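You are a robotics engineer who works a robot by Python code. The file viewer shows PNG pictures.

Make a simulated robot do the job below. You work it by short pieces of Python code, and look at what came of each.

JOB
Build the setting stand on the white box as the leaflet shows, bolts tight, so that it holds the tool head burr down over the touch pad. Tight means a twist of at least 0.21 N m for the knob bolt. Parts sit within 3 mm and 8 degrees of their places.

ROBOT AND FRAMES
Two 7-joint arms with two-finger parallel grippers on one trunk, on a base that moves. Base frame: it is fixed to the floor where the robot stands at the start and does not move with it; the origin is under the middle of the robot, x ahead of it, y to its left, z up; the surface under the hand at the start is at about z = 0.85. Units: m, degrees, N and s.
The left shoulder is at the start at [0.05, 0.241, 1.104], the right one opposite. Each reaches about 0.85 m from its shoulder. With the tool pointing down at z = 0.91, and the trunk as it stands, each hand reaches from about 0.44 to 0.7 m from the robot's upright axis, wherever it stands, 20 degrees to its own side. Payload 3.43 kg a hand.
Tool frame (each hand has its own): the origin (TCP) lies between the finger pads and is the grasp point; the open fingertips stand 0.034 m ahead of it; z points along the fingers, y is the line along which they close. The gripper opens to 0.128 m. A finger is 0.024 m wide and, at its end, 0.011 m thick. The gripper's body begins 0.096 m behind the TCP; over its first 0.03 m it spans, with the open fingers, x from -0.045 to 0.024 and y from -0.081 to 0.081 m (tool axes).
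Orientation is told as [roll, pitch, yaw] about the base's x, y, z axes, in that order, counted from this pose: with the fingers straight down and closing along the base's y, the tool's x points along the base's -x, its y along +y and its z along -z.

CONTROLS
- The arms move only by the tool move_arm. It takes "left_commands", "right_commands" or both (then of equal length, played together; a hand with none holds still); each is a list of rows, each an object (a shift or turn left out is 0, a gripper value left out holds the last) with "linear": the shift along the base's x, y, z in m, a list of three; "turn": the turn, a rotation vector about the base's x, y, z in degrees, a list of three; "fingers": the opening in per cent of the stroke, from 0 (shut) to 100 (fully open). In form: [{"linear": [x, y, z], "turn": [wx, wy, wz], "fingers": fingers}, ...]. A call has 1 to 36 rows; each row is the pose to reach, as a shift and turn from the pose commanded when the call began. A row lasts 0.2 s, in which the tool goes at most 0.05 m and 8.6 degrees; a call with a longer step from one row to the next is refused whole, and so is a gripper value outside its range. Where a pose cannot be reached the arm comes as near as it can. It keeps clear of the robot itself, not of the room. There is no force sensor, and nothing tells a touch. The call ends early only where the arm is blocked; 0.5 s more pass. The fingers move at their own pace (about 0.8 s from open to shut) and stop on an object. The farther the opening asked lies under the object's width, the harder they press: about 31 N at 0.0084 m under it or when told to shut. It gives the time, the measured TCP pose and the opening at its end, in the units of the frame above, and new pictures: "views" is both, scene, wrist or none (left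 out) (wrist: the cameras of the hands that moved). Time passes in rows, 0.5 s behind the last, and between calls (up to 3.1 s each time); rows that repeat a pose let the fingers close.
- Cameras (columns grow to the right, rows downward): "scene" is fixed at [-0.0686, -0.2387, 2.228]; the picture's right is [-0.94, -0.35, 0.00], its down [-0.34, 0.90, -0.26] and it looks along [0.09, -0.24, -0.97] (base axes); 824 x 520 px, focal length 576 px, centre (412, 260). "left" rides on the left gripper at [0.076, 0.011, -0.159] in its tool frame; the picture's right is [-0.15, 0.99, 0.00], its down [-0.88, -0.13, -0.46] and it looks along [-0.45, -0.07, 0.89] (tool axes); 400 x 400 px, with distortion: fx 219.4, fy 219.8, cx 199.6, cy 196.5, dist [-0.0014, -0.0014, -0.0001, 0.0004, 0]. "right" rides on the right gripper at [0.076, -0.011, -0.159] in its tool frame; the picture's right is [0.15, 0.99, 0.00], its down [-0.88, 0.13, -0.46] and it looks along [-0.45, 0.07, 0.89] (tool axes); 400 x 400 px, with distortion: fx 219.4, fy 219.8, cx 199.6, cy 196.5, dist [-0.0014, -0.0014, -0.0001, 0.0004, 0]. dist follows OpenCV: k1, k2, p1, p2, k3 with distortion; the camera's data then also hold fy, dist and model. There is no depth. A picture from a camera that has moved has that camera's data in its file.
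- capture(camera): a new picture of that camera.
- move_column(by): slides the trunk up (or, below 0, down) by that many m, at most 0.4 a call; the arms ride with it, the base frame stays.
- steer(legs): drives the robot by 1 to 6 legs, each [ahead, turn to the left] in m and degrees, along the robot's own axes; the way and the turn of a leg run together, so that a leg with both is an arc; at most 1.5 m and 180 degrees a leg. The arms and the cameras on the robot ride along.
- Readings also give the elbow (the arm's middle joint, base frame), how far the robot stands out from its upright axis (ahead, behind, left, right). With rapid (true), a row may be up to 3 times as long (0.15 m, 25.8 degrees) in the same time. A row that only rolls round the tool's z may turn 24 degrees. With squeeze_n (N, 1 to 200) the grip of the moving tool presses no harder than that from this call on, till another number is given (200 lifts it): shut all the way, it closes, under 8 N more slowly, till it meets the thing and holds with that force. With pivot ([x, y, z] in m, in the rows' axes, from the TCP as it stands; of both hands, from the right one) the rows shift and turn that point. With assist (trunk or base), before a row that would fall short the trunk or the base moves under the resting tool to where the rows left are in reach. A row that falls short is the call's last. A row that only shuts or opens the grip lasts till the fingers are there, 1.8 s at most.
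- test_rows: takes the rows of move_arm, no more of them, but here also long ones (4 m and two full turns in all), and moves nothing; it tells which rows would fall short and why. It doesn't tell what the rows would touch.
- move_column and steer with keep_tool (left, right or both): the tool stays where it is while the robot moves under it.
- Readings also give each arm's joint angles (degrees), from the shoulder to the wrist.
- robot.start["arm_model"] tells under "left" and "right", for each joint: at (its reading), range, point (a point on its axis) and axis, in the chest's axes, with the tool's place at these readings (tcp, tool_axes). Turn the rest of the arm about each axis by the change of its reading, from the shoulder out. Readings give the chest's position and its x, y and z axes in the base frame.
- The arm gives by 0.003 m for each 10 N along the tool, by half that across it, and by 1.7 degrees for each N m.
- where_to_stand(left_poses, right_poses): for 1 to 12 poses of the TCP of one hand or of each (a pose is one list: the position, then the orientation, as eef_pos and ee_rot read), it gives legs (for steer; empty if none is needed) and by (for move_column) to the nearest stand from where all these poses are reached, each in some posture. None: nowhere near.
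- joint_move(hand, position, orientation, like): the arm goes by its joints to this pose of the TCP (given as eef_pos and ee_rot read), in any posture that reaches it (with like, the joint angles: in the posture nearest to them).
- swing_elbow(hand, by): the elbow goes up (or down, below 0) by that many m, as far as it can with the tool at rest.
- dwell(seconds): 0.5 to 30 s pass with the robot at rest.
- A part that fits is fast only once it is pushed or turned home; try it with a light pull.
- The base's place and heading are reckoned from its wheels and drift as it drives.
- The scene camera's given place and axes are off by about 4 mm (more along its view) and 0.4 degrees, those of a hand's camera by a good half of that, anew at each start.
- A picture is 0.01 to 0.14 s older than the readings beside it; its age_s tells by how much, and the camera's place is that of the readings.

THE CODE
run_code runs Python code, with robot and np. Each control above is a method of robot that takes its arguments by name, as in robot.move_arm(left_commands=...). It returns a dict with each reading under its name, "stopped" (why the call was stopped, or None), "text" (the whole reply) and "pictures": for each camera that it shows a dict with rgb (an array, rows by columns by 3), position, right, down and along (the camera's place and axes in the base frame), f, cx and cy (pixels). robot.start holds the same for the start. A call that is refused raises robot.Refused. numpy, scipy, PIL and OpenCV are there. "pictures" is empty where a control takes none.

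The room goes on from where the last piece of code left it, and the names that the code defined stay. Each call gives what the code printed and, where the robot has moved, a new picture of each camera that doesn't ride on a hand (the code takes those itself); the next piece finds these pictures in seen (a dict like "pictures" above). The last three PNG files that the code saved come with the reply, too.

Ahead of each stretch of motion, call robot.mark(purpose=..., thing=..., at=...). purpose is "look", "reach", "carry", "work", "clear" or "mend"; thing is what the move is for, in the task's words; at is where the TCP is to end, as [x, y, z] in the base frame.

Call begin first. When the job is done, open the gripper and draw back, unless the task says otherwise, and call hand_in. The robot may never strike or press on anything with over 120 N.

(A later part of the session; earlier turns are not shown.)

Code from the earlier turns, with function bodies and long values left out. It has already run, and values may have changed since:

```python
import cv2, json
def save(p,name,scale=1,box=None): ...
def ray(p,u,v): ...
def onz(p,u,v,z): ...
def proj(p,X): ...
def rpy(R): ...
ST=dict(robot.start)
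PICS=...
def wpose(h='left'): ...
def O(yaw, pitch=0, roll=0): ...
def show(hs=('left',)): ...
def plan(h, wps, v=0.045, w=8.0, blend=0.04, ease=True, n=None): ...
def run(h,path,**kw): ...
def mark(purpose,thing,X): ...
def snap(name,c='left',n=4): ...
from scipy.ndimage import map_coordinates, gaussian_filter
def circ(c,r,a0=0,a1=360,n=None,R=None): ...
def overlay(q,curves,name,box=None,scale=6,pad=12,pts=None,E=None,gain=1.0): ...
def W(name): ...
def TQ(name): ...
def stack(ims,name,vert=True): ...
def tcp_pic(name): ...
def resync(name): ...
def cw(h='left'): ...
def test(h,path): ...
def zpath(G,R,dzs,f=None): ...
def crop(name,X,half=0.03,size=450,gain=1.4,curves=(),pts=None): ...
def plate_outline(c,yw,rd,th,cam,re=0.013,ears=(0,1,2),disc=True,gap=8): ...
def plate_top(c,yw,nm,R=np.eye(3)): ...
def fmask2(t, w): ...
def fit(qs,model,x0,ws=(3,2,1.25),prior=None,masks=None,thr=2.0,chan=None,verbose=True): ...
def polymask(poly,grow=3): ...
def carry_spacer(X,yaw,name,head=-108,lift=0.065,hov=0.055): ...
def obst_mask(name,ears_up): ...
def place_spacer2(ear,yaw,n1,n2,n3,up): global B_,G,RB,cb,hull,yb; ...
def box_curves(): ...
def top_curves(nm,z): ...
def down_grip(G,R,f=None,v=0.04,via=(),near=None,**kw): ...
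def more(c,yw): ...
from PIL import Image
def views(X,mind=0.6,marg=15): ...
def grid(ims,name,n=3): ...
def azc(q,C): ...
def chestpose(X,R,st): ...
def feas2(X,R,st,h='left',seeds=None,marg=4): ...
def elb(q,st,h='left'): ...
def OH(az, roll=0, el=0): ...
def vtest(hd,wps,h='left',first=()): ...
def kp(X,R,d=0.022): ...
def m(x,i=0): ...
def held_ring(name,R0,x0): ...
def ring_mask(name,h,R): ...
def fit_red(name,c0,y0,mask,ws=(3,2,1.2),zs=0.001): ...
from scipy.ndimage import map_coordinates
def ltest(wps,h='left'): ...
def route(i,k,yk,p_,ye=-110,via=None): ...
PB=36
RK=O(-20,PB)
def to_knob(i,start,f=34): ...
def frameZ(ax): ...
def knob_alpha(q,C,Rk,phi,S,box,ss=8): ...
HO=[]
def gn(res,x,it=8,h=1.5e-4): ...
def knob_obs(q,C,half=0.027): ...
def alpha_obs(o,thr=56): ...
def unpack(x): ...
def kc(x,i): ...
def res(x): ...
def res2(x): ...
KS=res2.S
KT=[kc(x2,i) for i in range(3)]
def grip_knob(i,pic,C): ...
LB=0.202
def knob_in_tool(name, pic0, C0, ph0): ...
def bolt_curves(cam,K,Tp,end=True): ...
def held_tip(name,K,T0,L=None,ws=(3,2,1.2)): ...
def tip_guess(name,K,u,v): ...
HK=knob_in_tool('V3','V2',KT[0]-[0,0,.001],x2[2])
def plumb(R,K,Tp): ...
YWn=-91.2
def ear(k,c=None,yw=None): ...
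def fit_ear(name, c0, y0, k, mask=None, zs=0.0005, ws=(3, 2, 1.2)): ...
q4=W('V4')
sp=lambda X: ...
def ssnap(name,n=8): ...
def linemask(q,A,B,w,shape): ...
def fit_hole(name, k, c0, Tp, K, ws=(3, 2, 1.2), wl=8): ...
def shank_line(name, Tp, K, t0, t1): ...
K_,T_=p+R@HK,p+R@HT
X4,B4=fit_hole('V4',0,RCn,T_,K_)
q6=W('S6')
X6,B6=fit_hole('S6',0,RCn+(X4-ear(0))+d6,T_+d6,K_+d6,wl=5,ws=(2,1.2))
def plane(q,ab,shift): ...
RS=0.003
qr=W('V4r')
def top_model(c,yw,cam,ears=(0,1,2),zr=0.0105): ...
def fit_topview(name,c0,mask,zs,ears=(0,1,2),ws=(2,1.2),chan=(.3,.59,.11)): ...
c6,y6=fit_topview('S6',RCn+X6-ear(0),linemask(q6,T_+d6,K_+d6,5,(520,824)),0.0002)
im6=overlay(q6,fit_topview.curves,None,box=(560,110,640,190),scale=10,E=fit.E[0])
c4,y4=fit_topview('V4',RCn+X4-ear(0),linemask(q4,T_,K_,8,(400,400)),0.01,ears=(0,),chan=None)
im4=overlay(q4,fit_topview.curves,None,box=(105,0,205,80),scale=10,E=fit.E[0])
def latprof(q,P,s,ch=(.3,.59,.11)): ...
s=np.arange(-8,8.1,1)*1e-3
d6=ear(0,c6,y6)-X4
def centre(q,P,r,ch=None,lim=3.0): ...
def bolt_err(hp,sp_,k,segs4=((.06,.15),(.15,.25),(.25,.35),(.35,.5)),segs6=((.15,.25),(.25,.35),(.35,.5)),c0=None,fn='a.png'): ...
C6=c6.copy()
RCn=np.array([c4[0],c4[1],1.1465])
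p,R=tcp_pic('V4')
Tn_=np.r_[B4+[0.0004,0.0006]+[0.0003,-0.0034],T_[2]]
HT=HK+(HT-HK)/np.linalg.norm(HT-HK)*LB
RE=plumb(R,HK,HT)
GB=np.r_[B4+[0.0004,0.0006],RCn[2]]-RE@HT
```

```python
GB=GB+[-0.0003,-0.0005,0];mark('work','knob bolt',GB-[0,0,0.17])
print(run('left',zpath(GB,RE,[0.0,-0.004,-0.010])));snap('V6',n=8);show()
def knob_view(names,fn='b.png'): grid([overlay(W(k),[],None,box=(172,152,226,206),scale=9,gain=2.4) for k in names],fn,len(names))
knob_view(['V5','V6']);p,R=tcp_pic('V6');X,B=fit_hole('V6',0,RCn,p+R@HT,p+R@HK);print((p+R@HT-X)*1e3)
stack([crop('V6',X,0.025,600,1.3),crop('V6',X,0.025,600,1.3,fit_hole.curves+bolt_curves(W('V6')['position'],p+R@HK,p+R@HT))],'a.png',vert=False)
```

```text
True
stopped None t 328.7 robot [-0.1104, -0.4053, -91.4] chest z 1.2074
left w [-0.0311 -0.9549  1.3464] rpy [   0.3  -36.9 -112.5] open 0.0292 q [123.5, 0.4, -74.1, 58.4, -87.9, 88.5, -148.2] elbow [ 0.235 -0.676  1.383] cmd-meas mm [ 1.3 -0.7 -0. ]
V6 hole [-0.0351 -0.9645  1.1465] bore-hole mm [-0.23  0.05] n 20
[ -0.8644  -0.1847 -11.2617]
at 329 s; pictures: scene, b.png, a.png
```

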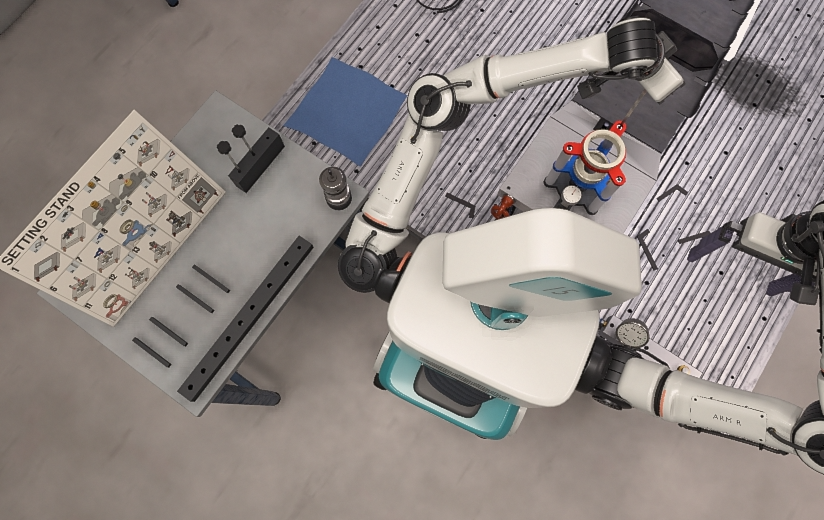

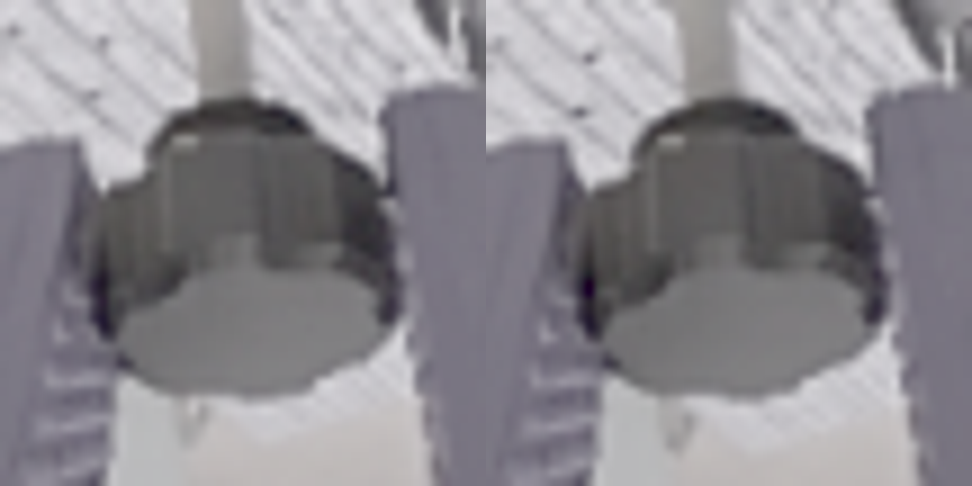

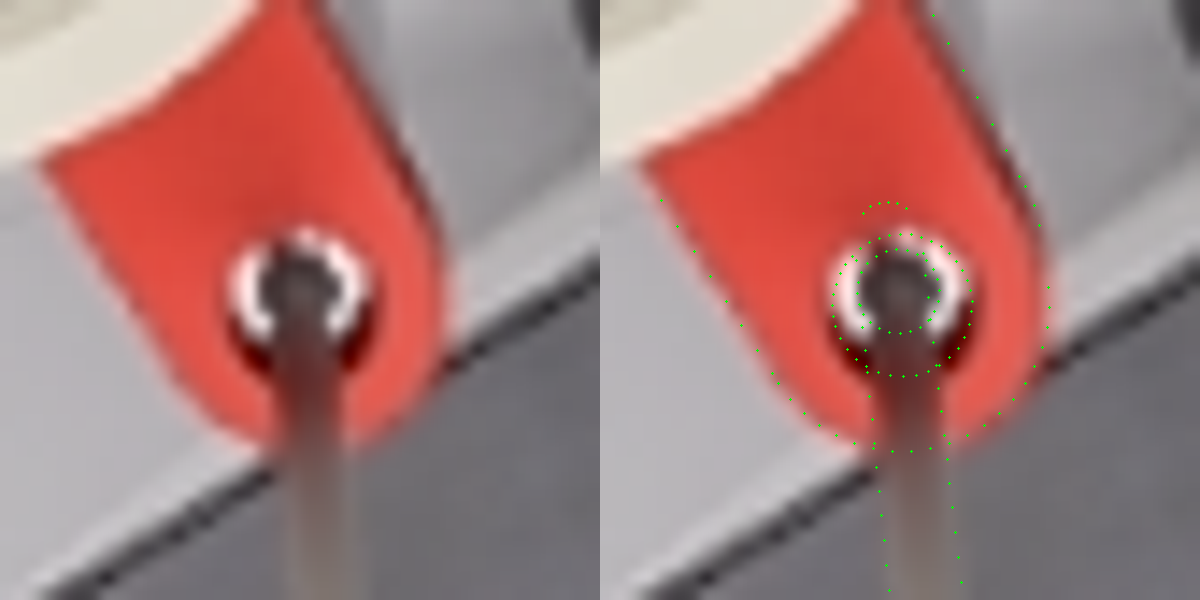

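```python
def chk(name,k,c0=None):
    snap(name,n=6);p,R=tcp_pic(name);K,Tp=p+R@HK,p+R@HT
    c,yw=fit_topview(name,RCn if c0 is None else c0,linemask(W(name),np.r_[K[:2],RCn[2]],K,12,(400,400))|fmask2(TQ(name),PICS[name]['width']),0.002,ears=(k,),chan=None)
    X=ear(k,c,yw);print(name,'knob - hole',((K-X)*1e3).round(1),'tip - hole',((Tp-X)*1e3).round(1),'plate',c.round(4),round(yw,1));return K-X,X
GB=GB+[0.0004,0,0]
print(run('left',zpath(GB,RE,[-0.025,-0.05,-0.072,-0.080]),squeeze_n=7));e,X=chk('V7',0);show();knob_view(['V6','V7'])
overlay(W('V7'),fit_topview.curves,'a.png',box=(90,0,260,210),scale=5)
```

```text
True
fit [-0.0327 -0.8968  1.1468 -0.0913] n 125 med px 0.11
V7 knob - hole [  0.1  -0.3 121.4] tip - hole [  0.3   0.5 -80.6] plate [-0.0327 -0.8968  1.1468] -91.3
stopped None t 330.1 robot [-0.1104, -0.4053, -91.4] chest z 1.2048
left w [-0.0305 -0.9554  1.2758] rpy [   0.4  -36.5 -112.5] open 0.0292 q [117.9, 5.5, -78.8, 72.4, -90.1, 82.5, -140.7] elbow [ 0.267 -0.689  1.357] cmd-meas mm [ 1.1 -0.2  0.6]
at 330 s; pictures: scene, b.png, a.png
```

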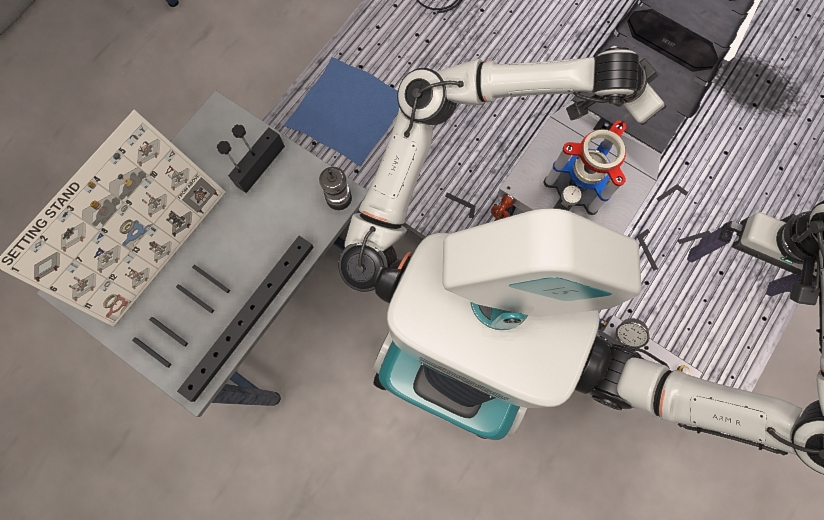

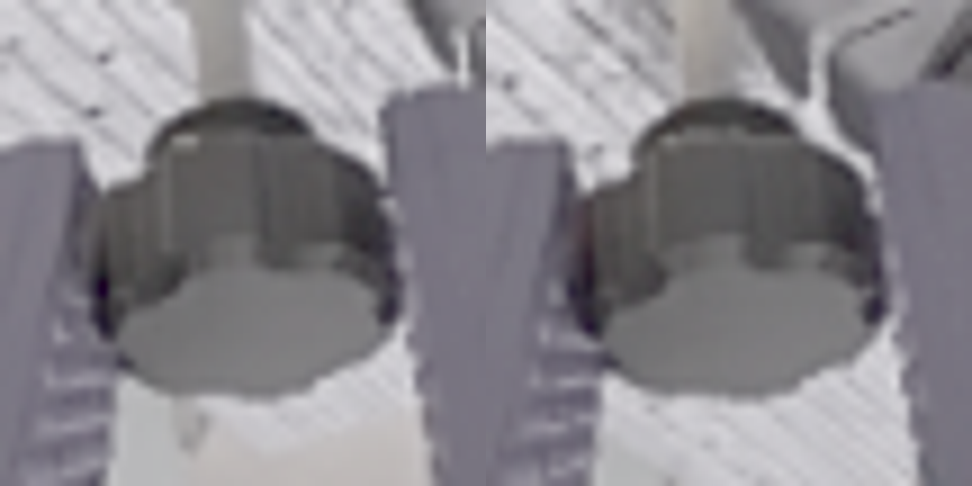

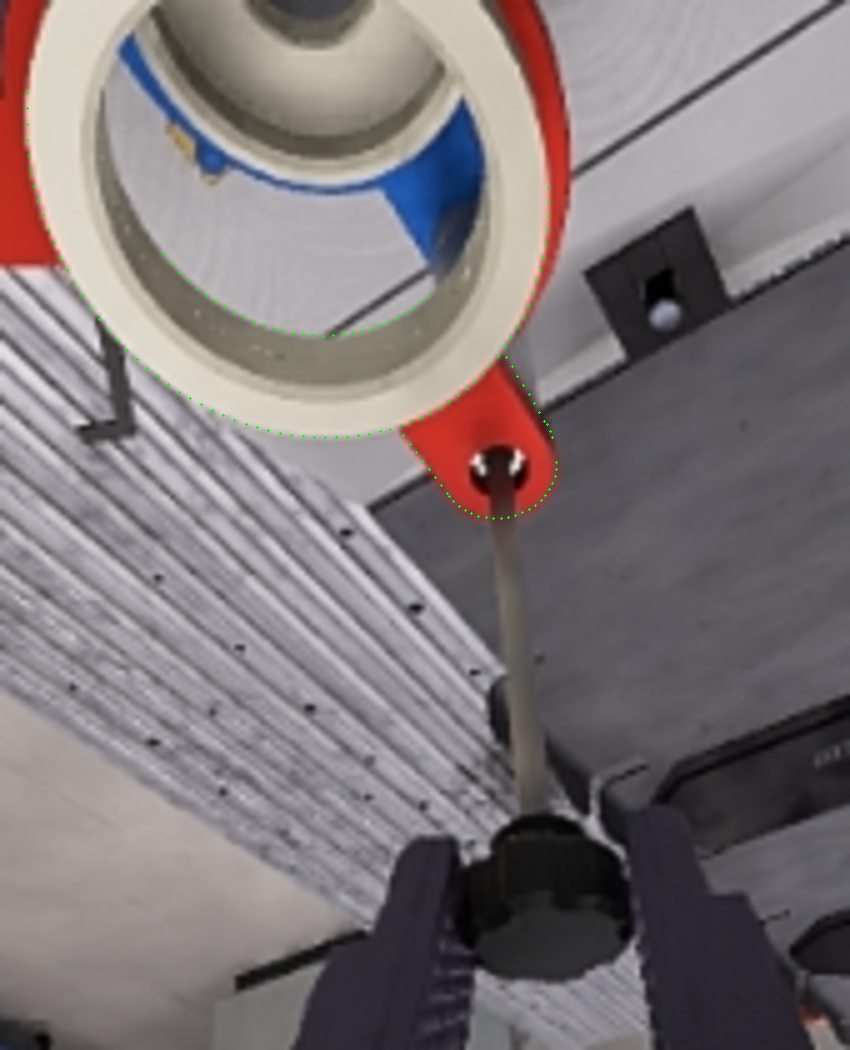

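```python
def slip(a,b):
    f=lambda k:np.minimum(PICS[k]['p']['rgb'].astype(np.float32).mean(2),55)
    A,B=f(a),f(b);tp=A[160:200,190:208];r=cv2.matchTemplate(B[148:212,184:214],tp,cv2.TM_CCOEFF_NORMED);j,i=np.unravel_index(r.argmax(),r.shape)
    dv=j-12+(0.5*(r[j-1,i]-r[j+1,i])/(r[j-1,i]-2*r[j,i]+r[j+1,i]) if 0<j<r.shape[0]-1 else 0);print('knob slip px',round(float(dv),2),i-6,'match',round(float(r.max()),2));return dv
run('left',zpath(GB,RE,[-0.086,-0.092,-0.098]));snap('V8');s_=slip('V7','V8');show()
if abs(s_)<0.7 and (cw()[0]-wpose()[0])[2]>-0.002:
    run('left',zpath(GB,RE,[-0.115,-0.14,-0.158,-0.166]));e,X=chk('V9',0);slip('V7','V9');show()
    overlay(W('V9'),fit_topview.curves,'a.png',box=(110,60,270,210),scale=6,gain=1.4)
```

```text
knob slip px 0.0 0 match 0.94
stopped None t 331.2 robot [-0.1104, -0.4053, -91.4] chest z 1.2048
left w [-0.0314 -0.9559  1.2592] rpy [   0.5  -36.4 -112.8] open 0.0292 q [116.4, 6.3, -79.8, 75.2, -91.3, 81.2, -139.0] elbow [ 0.267 -0.696  1.348] cmd-meas mm [ 1.9  0.3 -0.8]
fit [-0.032  -0.8961  1.1472 -0.0911] n 126 med px 0.13
V9 knob - hole [-0.7 -1.7 35.5] tip - hole [  -0.1   -1.1 -166.5] plate [-0.032  -0.8961  1.1472] -91.1
knob slip px -0.18 0 match 0.87
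stopped None t 332.3 robot [-0.1104, -0.4053, -91.4] chest z 1.2048
left w [-0.0316 -0.9561  1.1902] rpy [   0.4  -36.6 -112.6] open 0.0292 q [110.7, 9.2, -83.9, 84.3, -96.9, 75.7, -133.0] elbow [ 0.287 -0.702  1.316] cmd-meas mm [2.2 0.4 0.2]
at 332 s; pictures: scene, a.png
```

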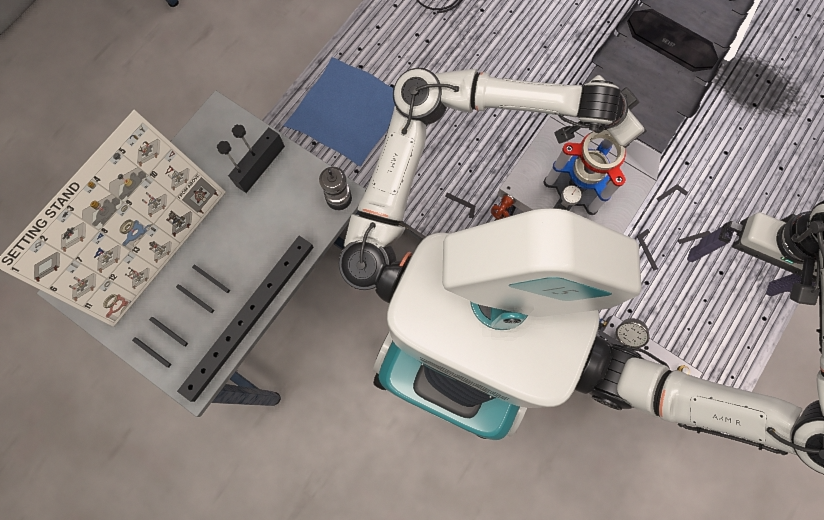

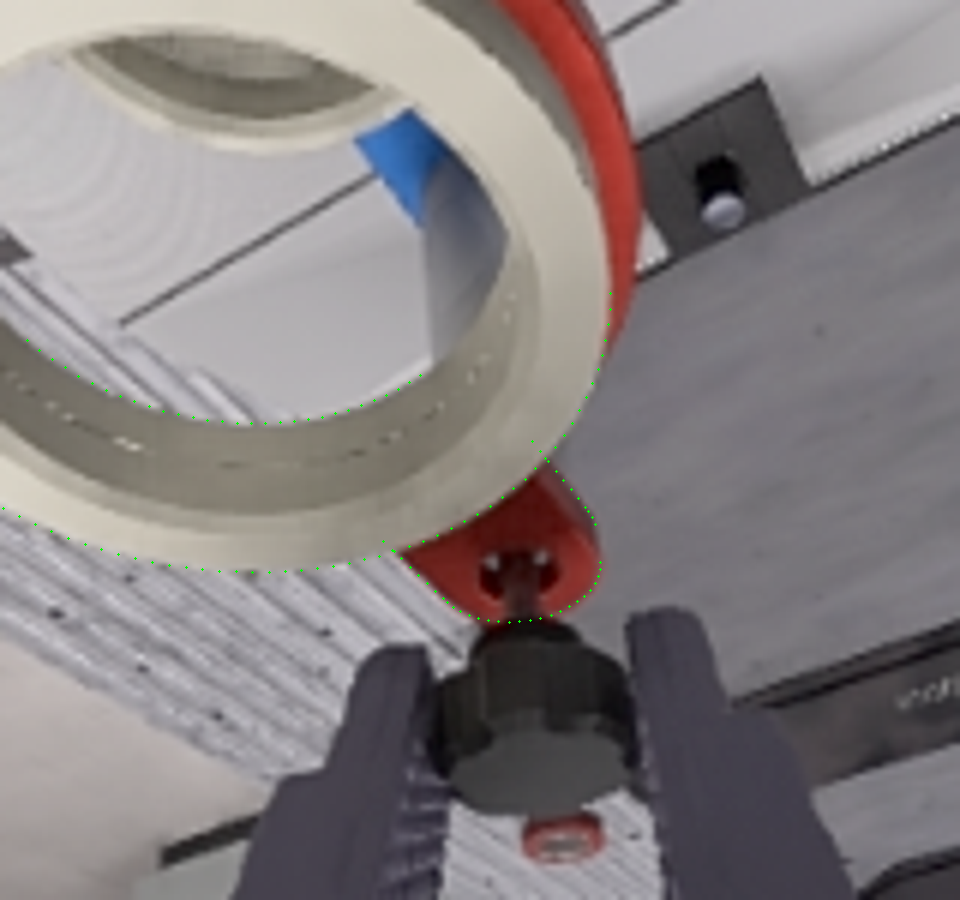

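```python
run('left',zpath(GB,RE,[-0.171,-0.175]));e,X=chk('V10',0);slip('V9','V10');show()
mark('clear','knob bolt',GB+[0,0,-0.13])
run('left',zpath(GB,RE,[-0.175],34));e,X=chk('V11',0);slip('V10','V11');show()
stack([overlay(W(k),[],None,box=(160,120,240,210),scale=9,gain=1.8) for k in ('V10','V11')],'a.png',vert=False)
```

```text
fit [-0.0322 -0.8945  1.1471 -0.0911] n 112 med px 0.15
V10 knob - hole [-0.7 -1.9 26.5] tip - hole [  -0.5   -1.1 -175.5] plate [-0.0322 -0.8945  1.1471] -91.1
knob slip px 0.26 0 match 0.81
stopped None t 332.9 robot [-0.1104, -0.4053, -91.4] chest z 1.2048
left w [-0.0327 -0.9565  1.1824] rpy [   0.3  -36.6 -112.6] open 0.0292 q [109.9, 9.6, -84.4, 85.4, -97.7, 75.0, -132.2] elbow [ 0.288 -0.704  1.313] cmd-meas mm [ 3.2  0.8 -1. ]
fit [-0.033  -0.8962  1.1469 -0.0913] n 116 med px 0.15
V11 knob - hole [ 0.6 -0.2 26.6] tip - hole [   0.7    0.8 -175.4] plate [-0.033  -0.8962  1.1469] -91.3
knob slip px 0.22 0 match 0.95
stopped None t 333.7 robot [-0.1104, -0.4053, -91.4] chest z 1.2048
left w [-0.0325 -0.9565  1.1824] rpy [   0.4  -36.4 -112.6] open 0.0434 q [109.9, 9.6, -84.4, 85.3, -97.7, 75.0, -132.3] elbow [ 0.288 -0.704  1.313] cmd-meas mm [ 3.   0.9 -1. ]
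at 334 s; pictures: scene, a.png
```

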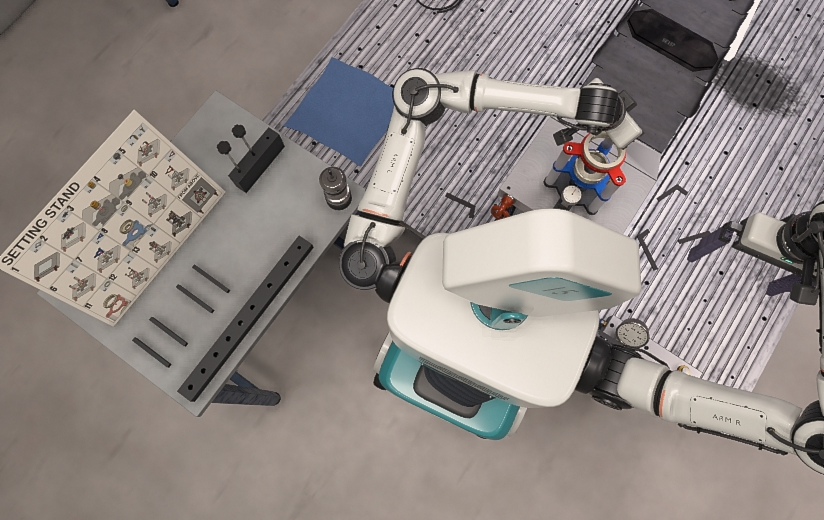

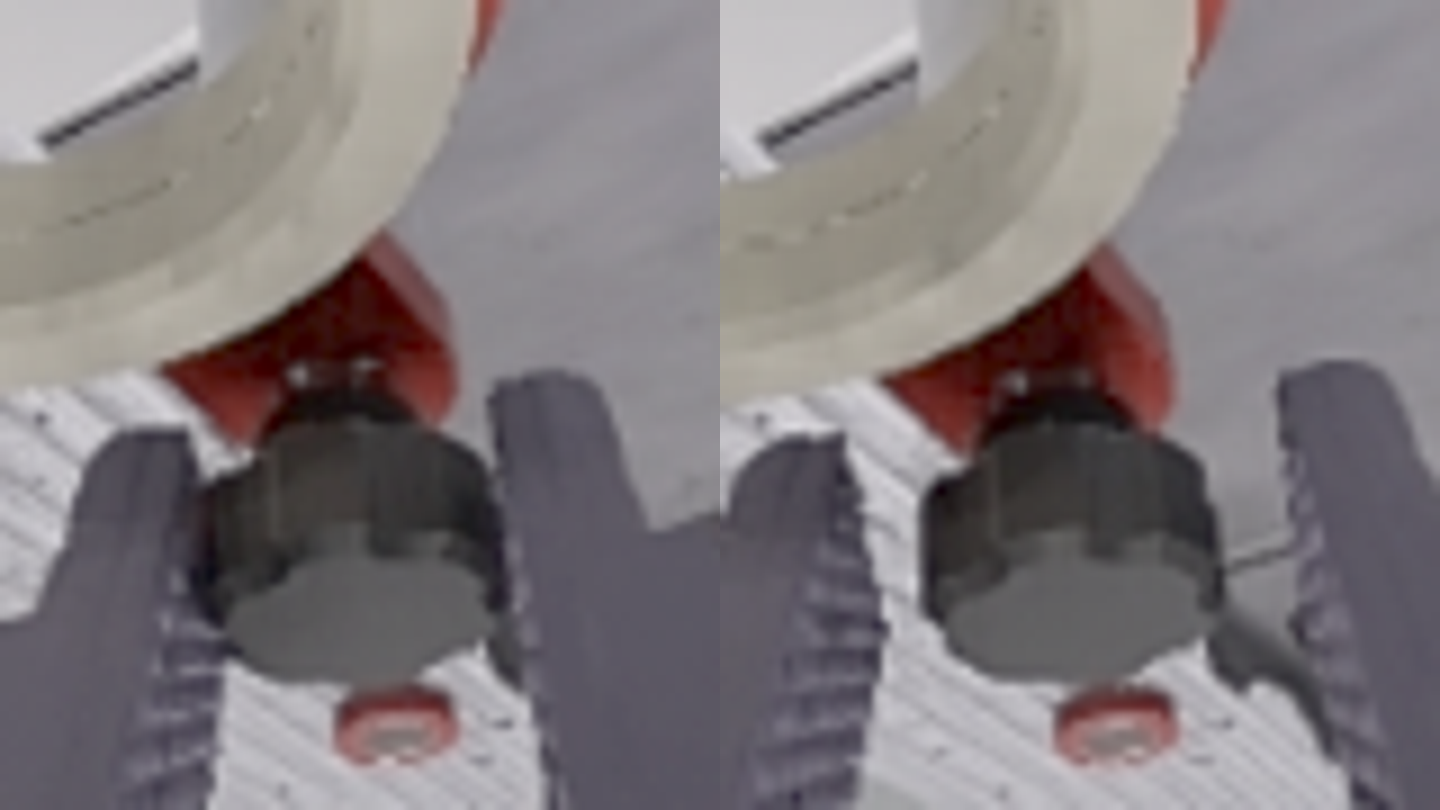

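```python
def knob_fit(name,C0,ph0=None,thr=56,fix=None,wz=0,show_=False):
    q=W(name);o=knob_obs(q,C0);a=alpha_obs(o,thr);use=~fmask2(TQ(name),PICS[name]['width'])[o[0][1]:o[0][3],o[0][0]:o[0][2]]
    def f(x): return np.r_[(gaussian_filter(knob_alpha(q,x[:3],np.eye(3),x[3]*100,KS,o[0])-a,0.6)*use).ravel(),(x[2]-C0[2])*wz]
    x,c=min([gn(f,[*C0,ph],6) for ph in ([0,.0035,.007] if ph0 is None else [ph0])],key=lambda s:s[1]);print(name,'knob',x[:3].round(4),'phase',round(x[3]*5730%60,1),'cost',round(c,1))
    knob_fit.im=Image.fromarray(np.uint8(255*np.dstack([a]+[knob_alpha(q,x[:3],np.eye(3),x[3]*100,KS,o[0])]*2))).resize((500,500),Image.BICUBIC);return x
q=W('V11');o,d=ray(q,160+(1074-720)/9,120+612/9);s_=((X-o)[:2]@d[:2])/(d[:2]@d[:2]);print('knob top above plate',((o+s_*d-X)*1e3).round(1))
KN=[KT[0]-[0,0,.009],np.array([.6645,-.5311,1.043]),np.array([.6663,-.480,1.043])];DK=0.024
here=cw()[0]
print(to_knob(1,[(here+[0.004,0.008,0.04],RE,34),([0.3,-0.92,1.2],O(-70,30),34)]))
snap('W1',n=8);show();save(W('W1'),'a.png',2.5)
x=knob_fit('W1',KN[1]+[0,0,.0085],wz=3000);knob_fit.im.save('b.png')
```

```text
knob top above plate [ 0.  -0.  24.6]
24
every row is in reach
True
stopped None t 339.2 robot [-0.1104, -0.4053, -91.4] chest z 1.2046
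left w [ 0.6504 -0.5262  1.1028] rpy [ -0.2 -35.9 -19.7] open 0.0434 q [116.6, 125.4, -83.7, 122.9, -118.0, 99.3, -133.0] elbow [ 0.447 -0.236  1.134] cmd-meas mm [ 0.9 -0.  -0.4]
W1 knob [ 0.6669 -0.5344  1.0516] phase 28.6 cost 6.2
at 339 s; pictures: scene, a.png, b.png
```

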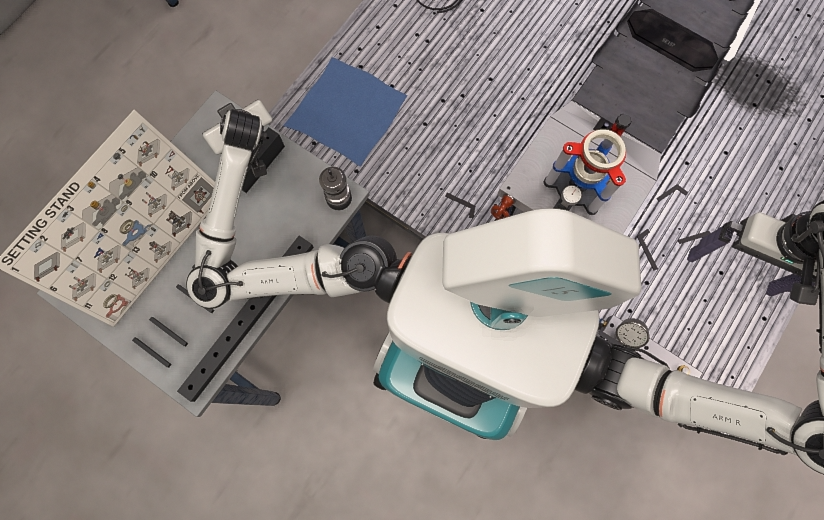

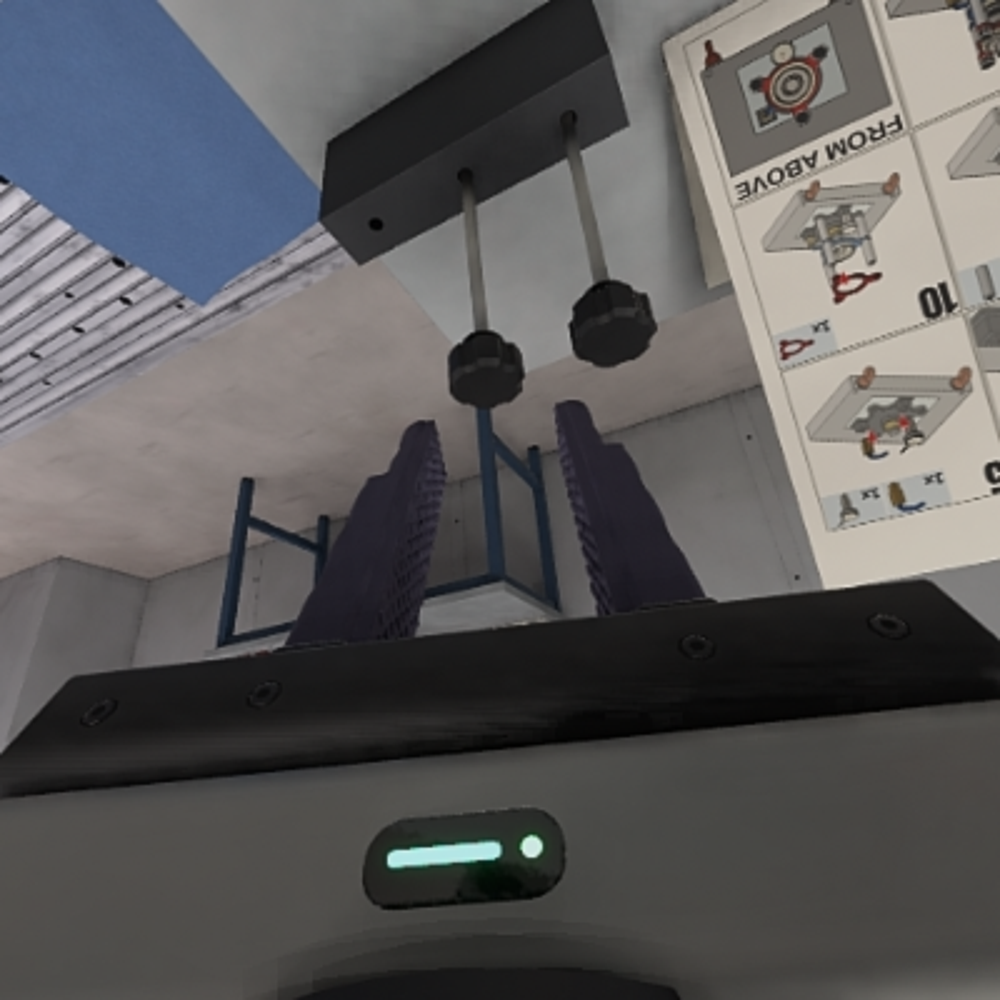

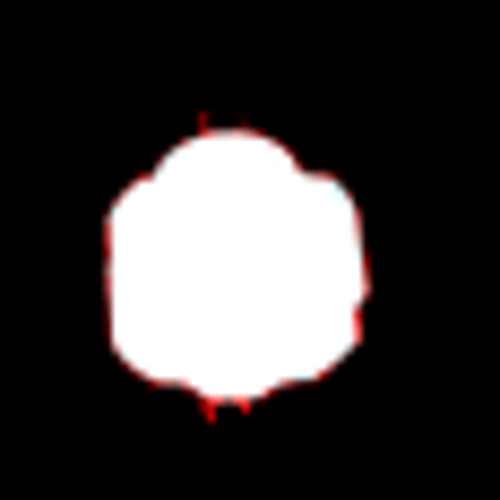

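```python
q=W('W1');HO[1]=onz(q,465/2.5,177/2.5,.9195);print(HO[1],onz(q,376/2.5,224/2.5,.9195),onz(q,569/2.5,119/2.5,.9195))
def grip_knob(i,pic,C,dx=0.002,dz=0.024):
    resync(pic);v=RK[:,1];X=C-[0,0,0.007];X=X+v*((HO[i]-X)@v)*0.8
    g=X-RK@[dx,0,dz];mark('reach','knob bolt',g)
    path=zpath(g,RK,[0.02,0.006,0.0])+zpath(g,RK,[0.0],0)
    return g,test('left',path) and run('left',path,squeeze_n=7.5)
C1=x[:3].copy();ph1=x[3]
g,ok=grip_knob(1,'W1',C1);snap('W2');show()
if ok and 0.024<ST['left_width']<0.032:
    mark('carry','knob bolt',g+[0,0,0.09]);path=zpath(g,RK,[0.012,0.04,0.07,0.088]);print(test('left',path) and run('left',path,squeeze_n=20));snap('W3',n=8);show()
    grid([overlay(W('W2'),[],None,box=(165,65,205,105),scale=15,gain=2.2),overlay(W('W3'),[],None,box=(165,28,205,68),scale=15,gain=2.2),overlay(W('W3'),[],None,box=(172,147,226,201),scale=11,gain=2.4)],'a.png')
    HK0,HT0=HK.copy(),HT.copy();HK=knob_in_tool('W3','W2',C1,ph1)
```

```text
[ 0.6652 -0.535   0.9195] [ 0.6643 -0.5895  0.9195] [ 0.6649 -0.4792  0.9195]
every row is in reach
stopped None t 341.6 robot [-0.1104, -0.4053, -91.4] chest z 1.2065
left w [ 0.6559 -0.5319  1.064 ] rpy [ -0.1 -35.9 -20.3] open 0.0292 q [116.3, 128.2, -91.3, 123.6, -121.8, 92.3, -131.8] elbow [ 0.436 -0.227  1.129] cmd-meas mm [-1.1  0.9  1.2]
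every row is in reach
True
stopped None t 342.9 robot [-0.1104, -0.4053, -91.4] chest z 1.2035
left w [ 0.6545 -0.5308  1.1533] rpy [ -0.1 -35.9 -20.1] open 0.0289 q [105.3, 120.1, -69.0, 117.9, -111.1, 101.8, -132.8] elbow [ 0.463 -0.243  1.176] cmd-meas mm [ 0.4 -0.2 -0.1]
knob in tool [-3.7065 -0.1801 17.9323] 68.9902346195757
at 343 s; pictures: scene, a.png
```

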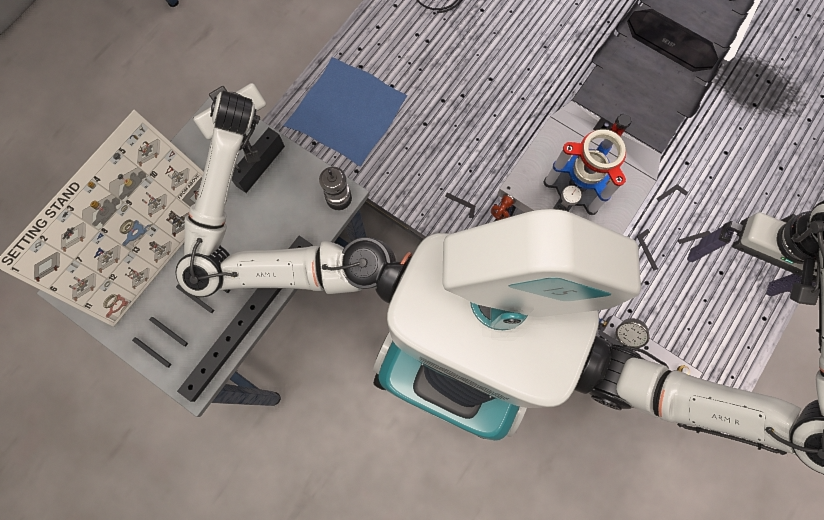

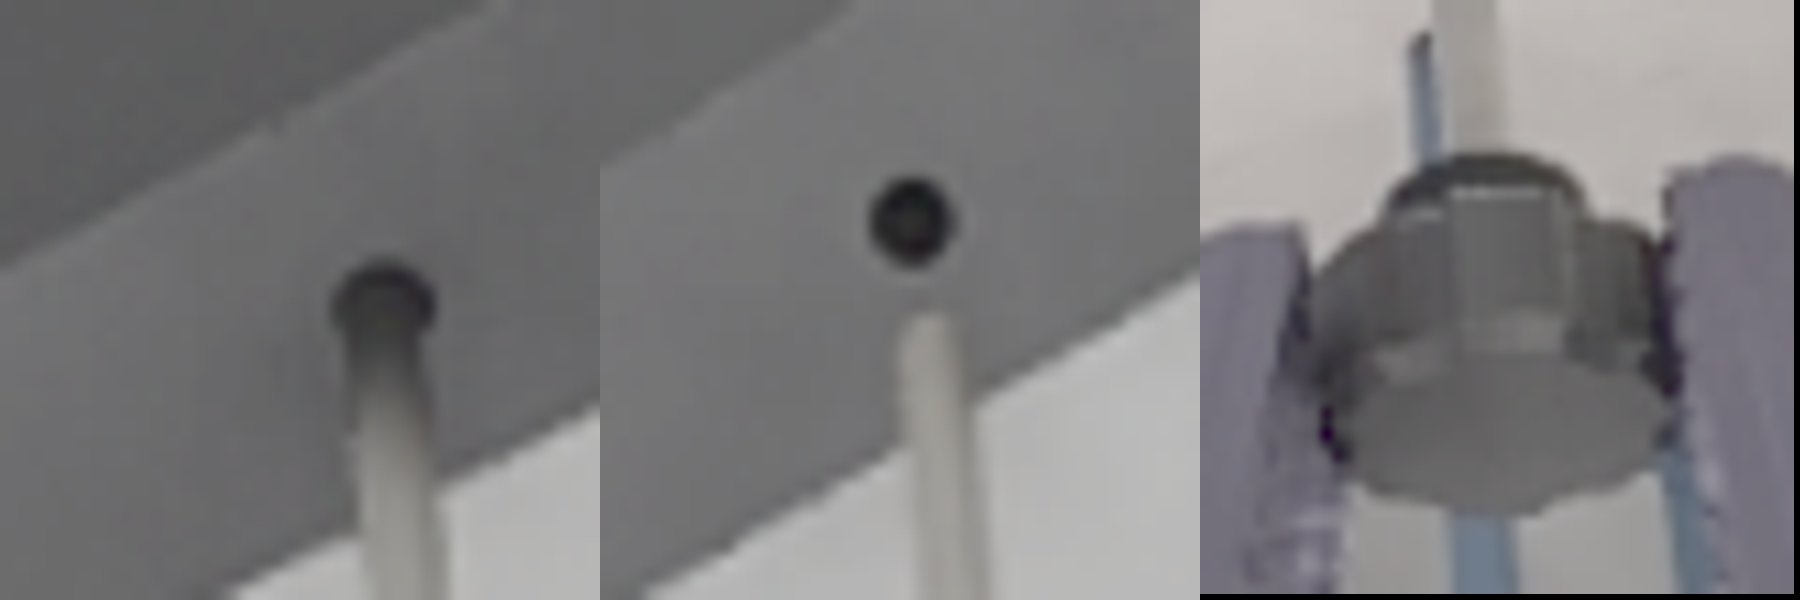

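```python
uv0=proj(TQ('V4'),HT0)[0];print(uv0)
HT=tip_guess('W3',HK,186.95+0.1,48.8+(uv0[1]-48.25));p,R=tcp_pic('W3');print('tilt',np.degrees((R@(HK-HT))[:2]/LB))
RCn=np.array([-0.0330,-0.8966,1.1468]);YWn=-91.25
RE=plumb(O(-105,PB),HK,HT);print(rpy(RE))
GB=ear(2)+[0,0,0.012]-RE@HT;mark('carry','knob bolt',GB-[0,0,0.17])
path=plan('left',[([0.675,-0.70,1.165],O(-35,PB)),([0.40,-0.88,1.32],O(-72,PB)),(GB+[0.16,-0.01,0.018],O(-98,PB)),(GB+[0.0,0,0.014],RE)],blend=0.08,w=8.0,ease=False)
path+=zpath(GB,RE,[0.002,0.0])
print(len(path),test('left',path) and run('left',path))
snap('W4',n=8);ssnap('S8');show();e=bolt_err('W4','S8',2);save(W('W4'),'b.png',2.5)
```

```text
[185.1278  50.6199]
tilt [ 0.4847 -0.4411]
[  -0.3477  -36.4775 -104.7944]
every row is in reach
25 True
stopped None t 348.4 robot [-0.1104, -0.4053, -91.4] chest z 1.2074
left w [-0.0889 -0.8509  1.3731] rpy [   0.1  -36.6 -105.1] open 0.0289 q [134.3, -3.8, -73.1, 67.5, -82.3, 95.0, -125.8] elbow [ 0.206 -0.643  1.427] cmd-meas mm [ 1.6  2.7 -0.1]
W4 hole [-0.0921 -0.8625  1.1468] bore-hole mm [-0.13  0.26] n 22
fit [-0.0334 -0.897   1.1455 -0.091 ] n 144 med px 0.15
  shank [np.float64(-0.3), np.float64(-0.1), np.float64(-0.0), np.float64(-0.1)] bore 0.2
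  shank [np.float64(-0.7), np.float64(-0.9), np.float64(-0.7)] bore 0.1
tip-bore mm: by length [ 0.32 -0.46] by two planes [1.32 2.22] lateral hand/scene -0.54 -1.01 height 11.5 tilt [-0.18  0.1 ]
at 348 s; pictures: scene, a.png, b.png
```

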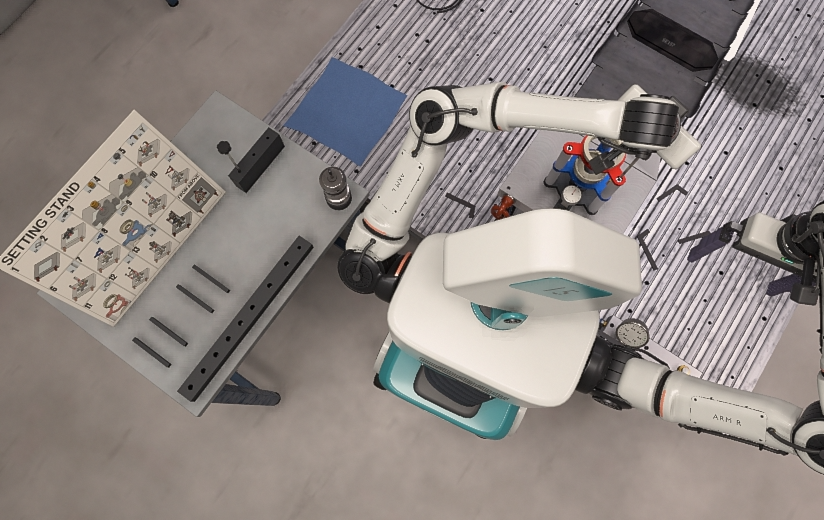

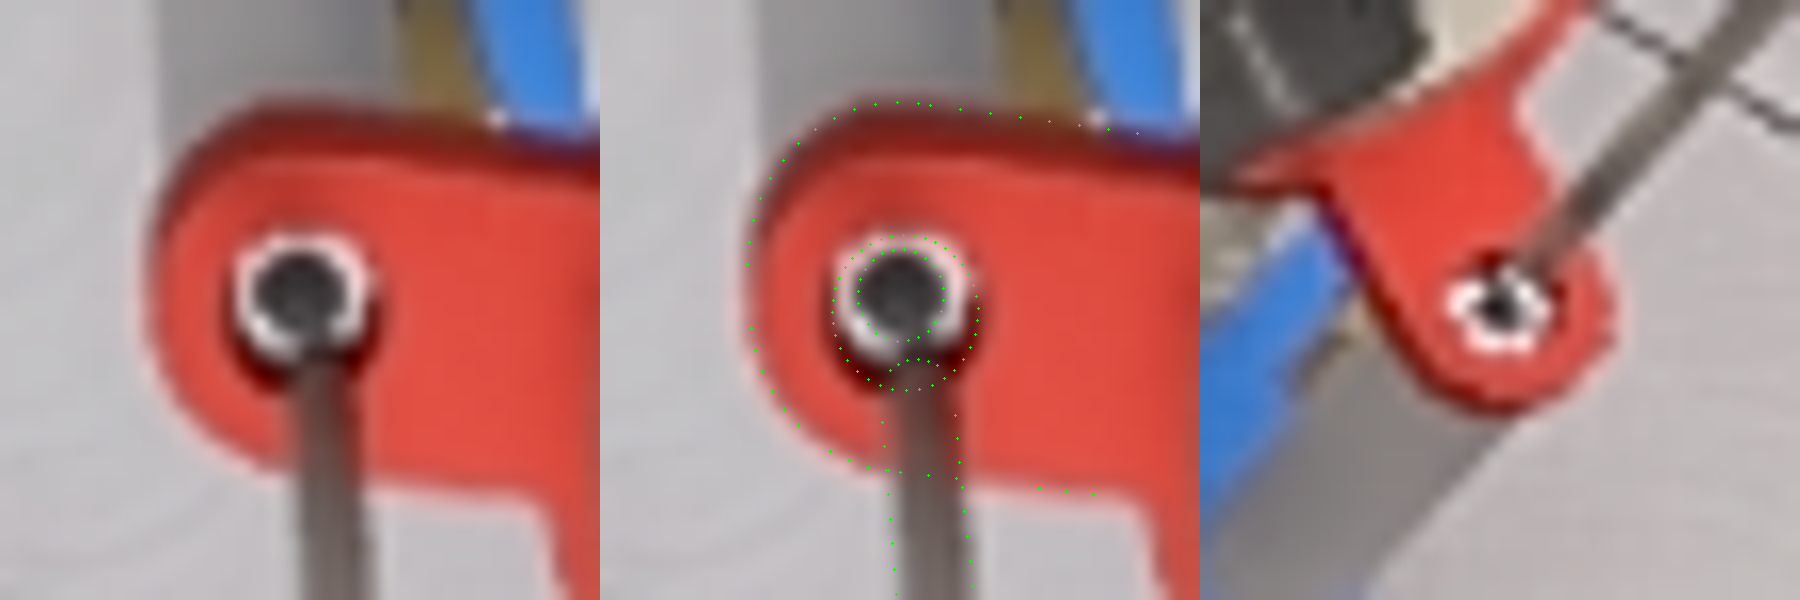

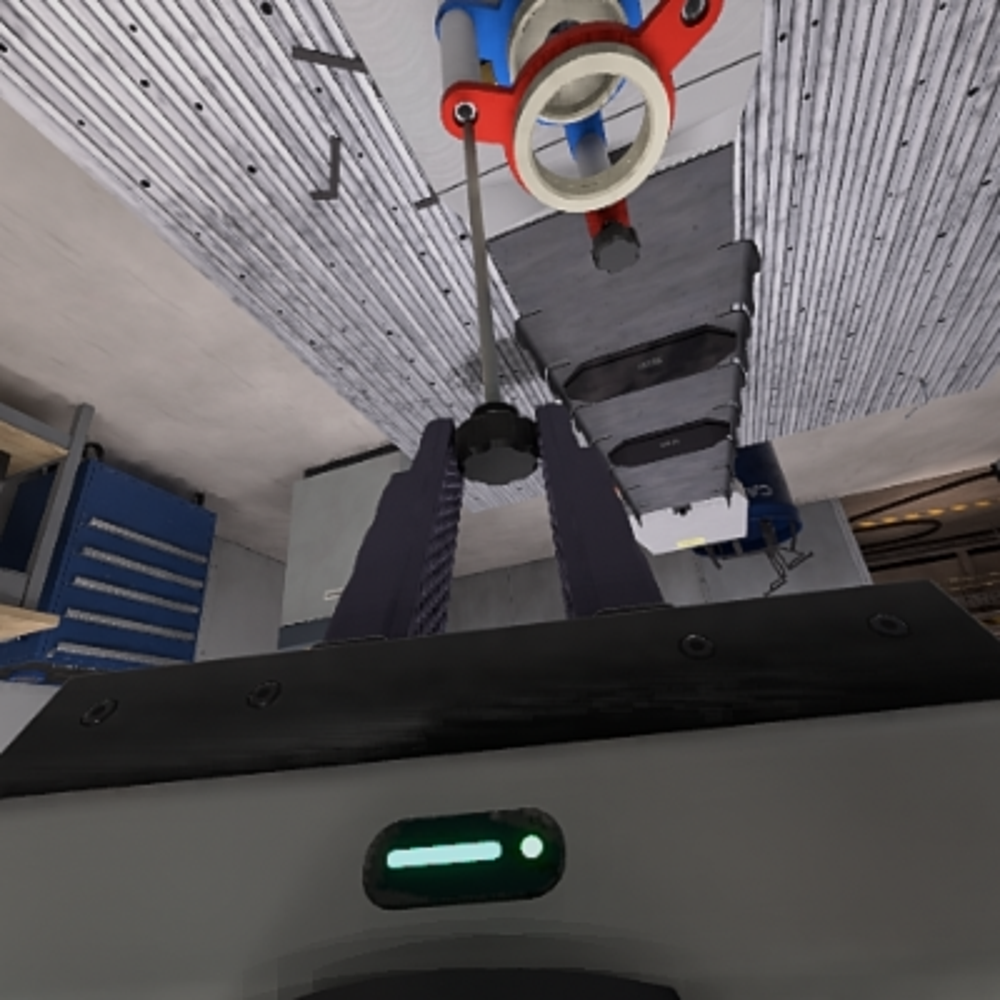

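```python
def endprof(name,K,Tp):
    t=TQ(name);uv=proj(t,[Tp,Tp+(K-Tp)*0.1]);d=uv[1]-uv[0];d/=np.linalg.norm(d);s=np.arange(-6,3.1,0.5);im=t['rgb'].astype(float)
    for c in (0,1): print(name,'RG'[c],map_coordinates(im[...,c],(uv[0]+np.outer(s,d)-0.5)[:,::-1].T,order=3).round(0).astype(int))
print(np.arange(-6,3.1,0.5))
endprof('V3',HK0,HT0);endprof('V4',HK0,HT0);endprof('W3',HK,HT);endprof('W4',HK,HT)
p,R=tcp_pic('W4');c,yw=fit_topview('W4',RCn,linemask(W('W4'),p+R@HT,p+R@HK,8,(400,400)),0.01,ears=(1,2),chan=None);print(c,ear(2,c,yw))
```

```text
[-6.  -5.5 -5.  -4.5 -4.  -3.5 -3.  -2.5 -2.  -1.5 -1.  -0.5  0.   0.5  1.   1.5  2.   2.5  3. ]
V3 R [ 4  8 21 38 47 44 40 43 47 49 50 51 51 51 52 53 54 56 57]
V3 G [ 4  8 21 38 47 44 40 43 47 49 50 50 50 51 51 51 52 54 56]
V4 R [132  81  40  35  43  51  65  84  93  88  81  79  78  78  78  79  79  80  81]
V4 G [121  65  16   2   1   0   6  20  29  28  27  31  36  40  42  45  47  50  53]
W3 R [ 6 20 39 49 46 40 38 48 66 79 81 79 79 79 79 80 82 83 85]
W3 G [ 5 19 39 49 46 39 37 47 64 77 78 76 75 76 76 77 79 80 82]
W4 R [45 49 51 57 63 57 43 41 56 69 73 73 74 75 75 76 77 79 81]
W4 G [41 45 47 51 55 47 29 23 33 44 46 43 42 42 43 44 45 48 51]
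fit [-0.0342 -0.8975  1.1473 -0.0913] n 151 med px 0.12
[-0.0342 -0.8975  1.1473] [-0.0923 -0.8621  1.1473]
at 348 s; pictures: none, as the robot has not moved
```

```python
GB=cw()[0]+[-0.0006,-0.0002,-0.011];mark('work','knob bolt',GB-[0,0,0.17])
print(run('left',zpath(GB,RE,[0.005,0.001,-0.003,-0.009]),squeeze_n=7));e,X=chk('W5',2);s_=slip('W4','W5');show()
p,R=tcp_pic('W5');stack([crop('W5',X,0.025,600,1.3),crop('W5',X,0.025,600,1.3,bolt_curves(W('W5')['position'],p+R@HK,p+R@HT))],'a.png',vert=False);knob_view(['W4','W5'])
```

```text
True
fit [-0.0349 -0.8971  1.1467 -0.0914] n 130 med px 0.1
W5 knob - hole [ -0.9   0.7 193.4] tip - hole [-0.3  0.4 -8.6] plate [-0.0349 -0.8971  1.1467] -91.4
knob slip px 0.02 0 match 1.0
stopped None t 349.6 robot [-0.1104, -0.4053, -91.4] chest z 1.2074
left w [-0.0892 -0.8488  1.3538] rpy [   0.   -36.6 -105.1] open 0.0295 q [132.5, -2.6, -73.9, 72.3, -83.1, 93.4, -122.8] elbow [ 0.213 -0.643  1.418] cmd-meas mm [ 1.3  0.4 -0.8]
at 350 s; pictures: scene, a.png, b.png
```

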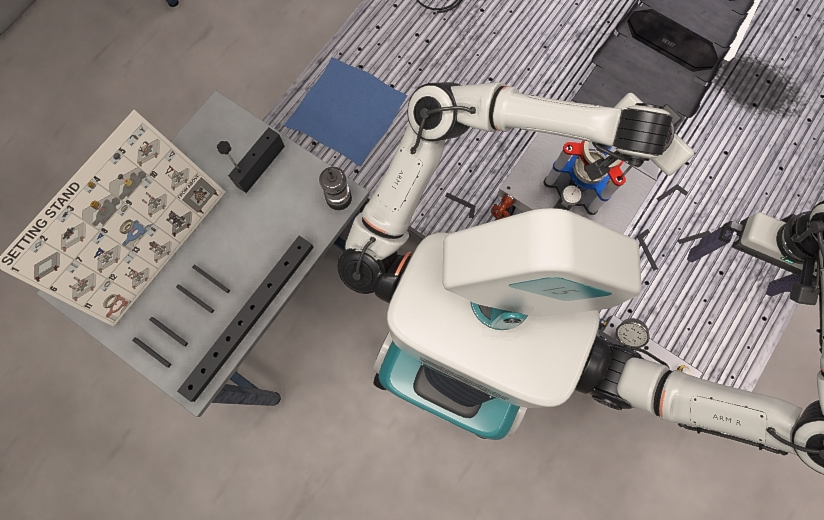

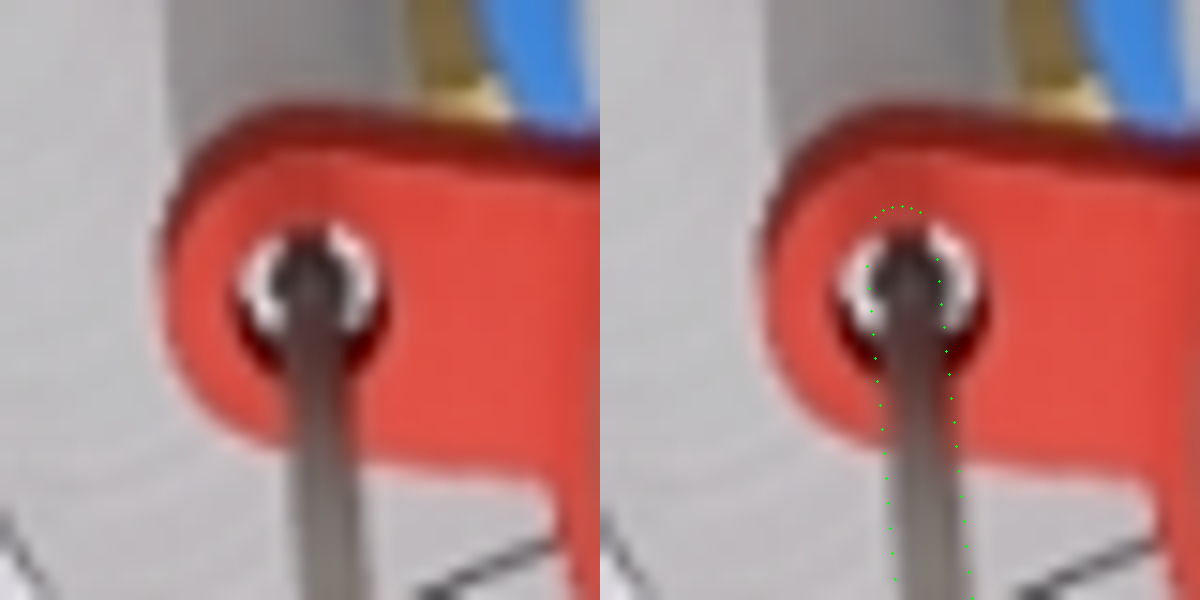

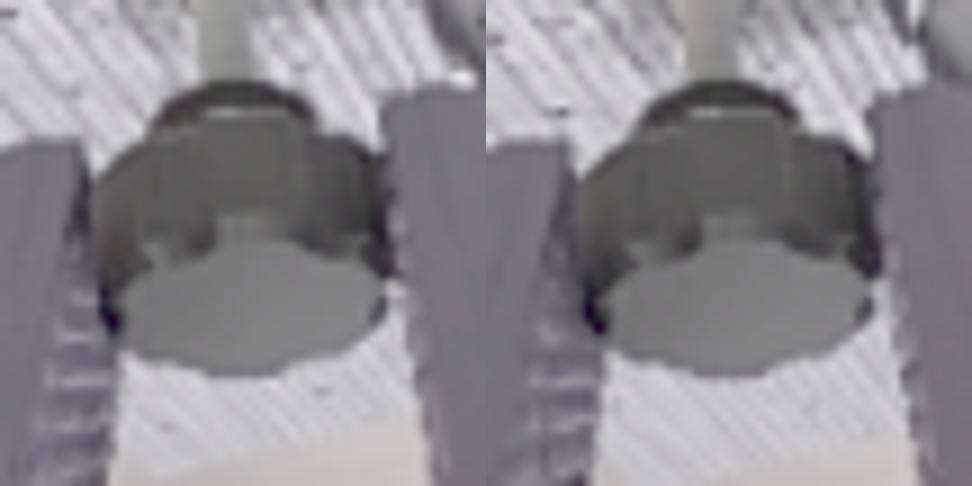

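```python
GB=GB+[0.0005,-0.0003,0]
run('left',zpath(GB,RE,[-0.025,-0.05,-0.075,-0.086,-0.092,-0.098]));e,X=chk('W6',2);s_=slip('W5','W6');show()
if abs(s_)<0.7 and (cw()[0]-wpose()[0])[2]>-0.0025:
    GB=GB-e*[0.5,0.5,0]
    run('left',zpath(GB,RE,[-0.115,-0.14,-0.16,-0.168]));e,X=chk('W7',2);slip('W6','W7');show()
    overlay(W('W7'),fit_topview.curves,'a.png',box=(140,80,300,220),scale=6,gain=1.4)
```

```text
fit [-0.0324 -0.8963  1.1473 -0.0916] n 132 med px 0.08
W6 knob - hole [ -0.6  -0.5 103.7] tip - hole [ -0.2  -0.9 -98.3] plate [-0.0324 -0.8963  1.1473] -91.6
knob slip px -0.03 0 match 0.98
stopped None t 351.2 robot [-0.1104, -0.4053, -91.4] chest z 1.2052
left w [-0.0883 -0.8479  1.2638] rpy [   0.   -36.6 -105.1] open 0.0295 q [126.1, 1.4, -79.9, 89.0, -87.5, 85.9, -112.1] elbow [ 0.241 -0.669  1.394] cmd-meas mm [ 0.8 -0.8  0.2]
fit [-0.0318 -0.8975  1.1473 -0.0917] n 97 med px 0.14
W7 knob - hole [-1.2 -1.5 34.2] tip - hole [  -0.7   -2.9 -167.8] plate [-0.0318 -0.8975  1.1473] -91.7
knob slip px -0.12 0 match 0.94
stopped None t 352.5 robot [-0.1104, -0.4053, -91.4] chest z 1.2052
left w [-0.0883 -0.8504  1.1929] rpy [  -0.1  -36.9 -104.9] open 0.0295 q [120.8, 2.5, -85.2, 98.3, -94.1, 80.8, -104.3] elbow [ 0.246 -0.686  1.365] cmd-meas mm [1.1 1.9 1.1]
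at 352 s; pictures: scene, a.png
```

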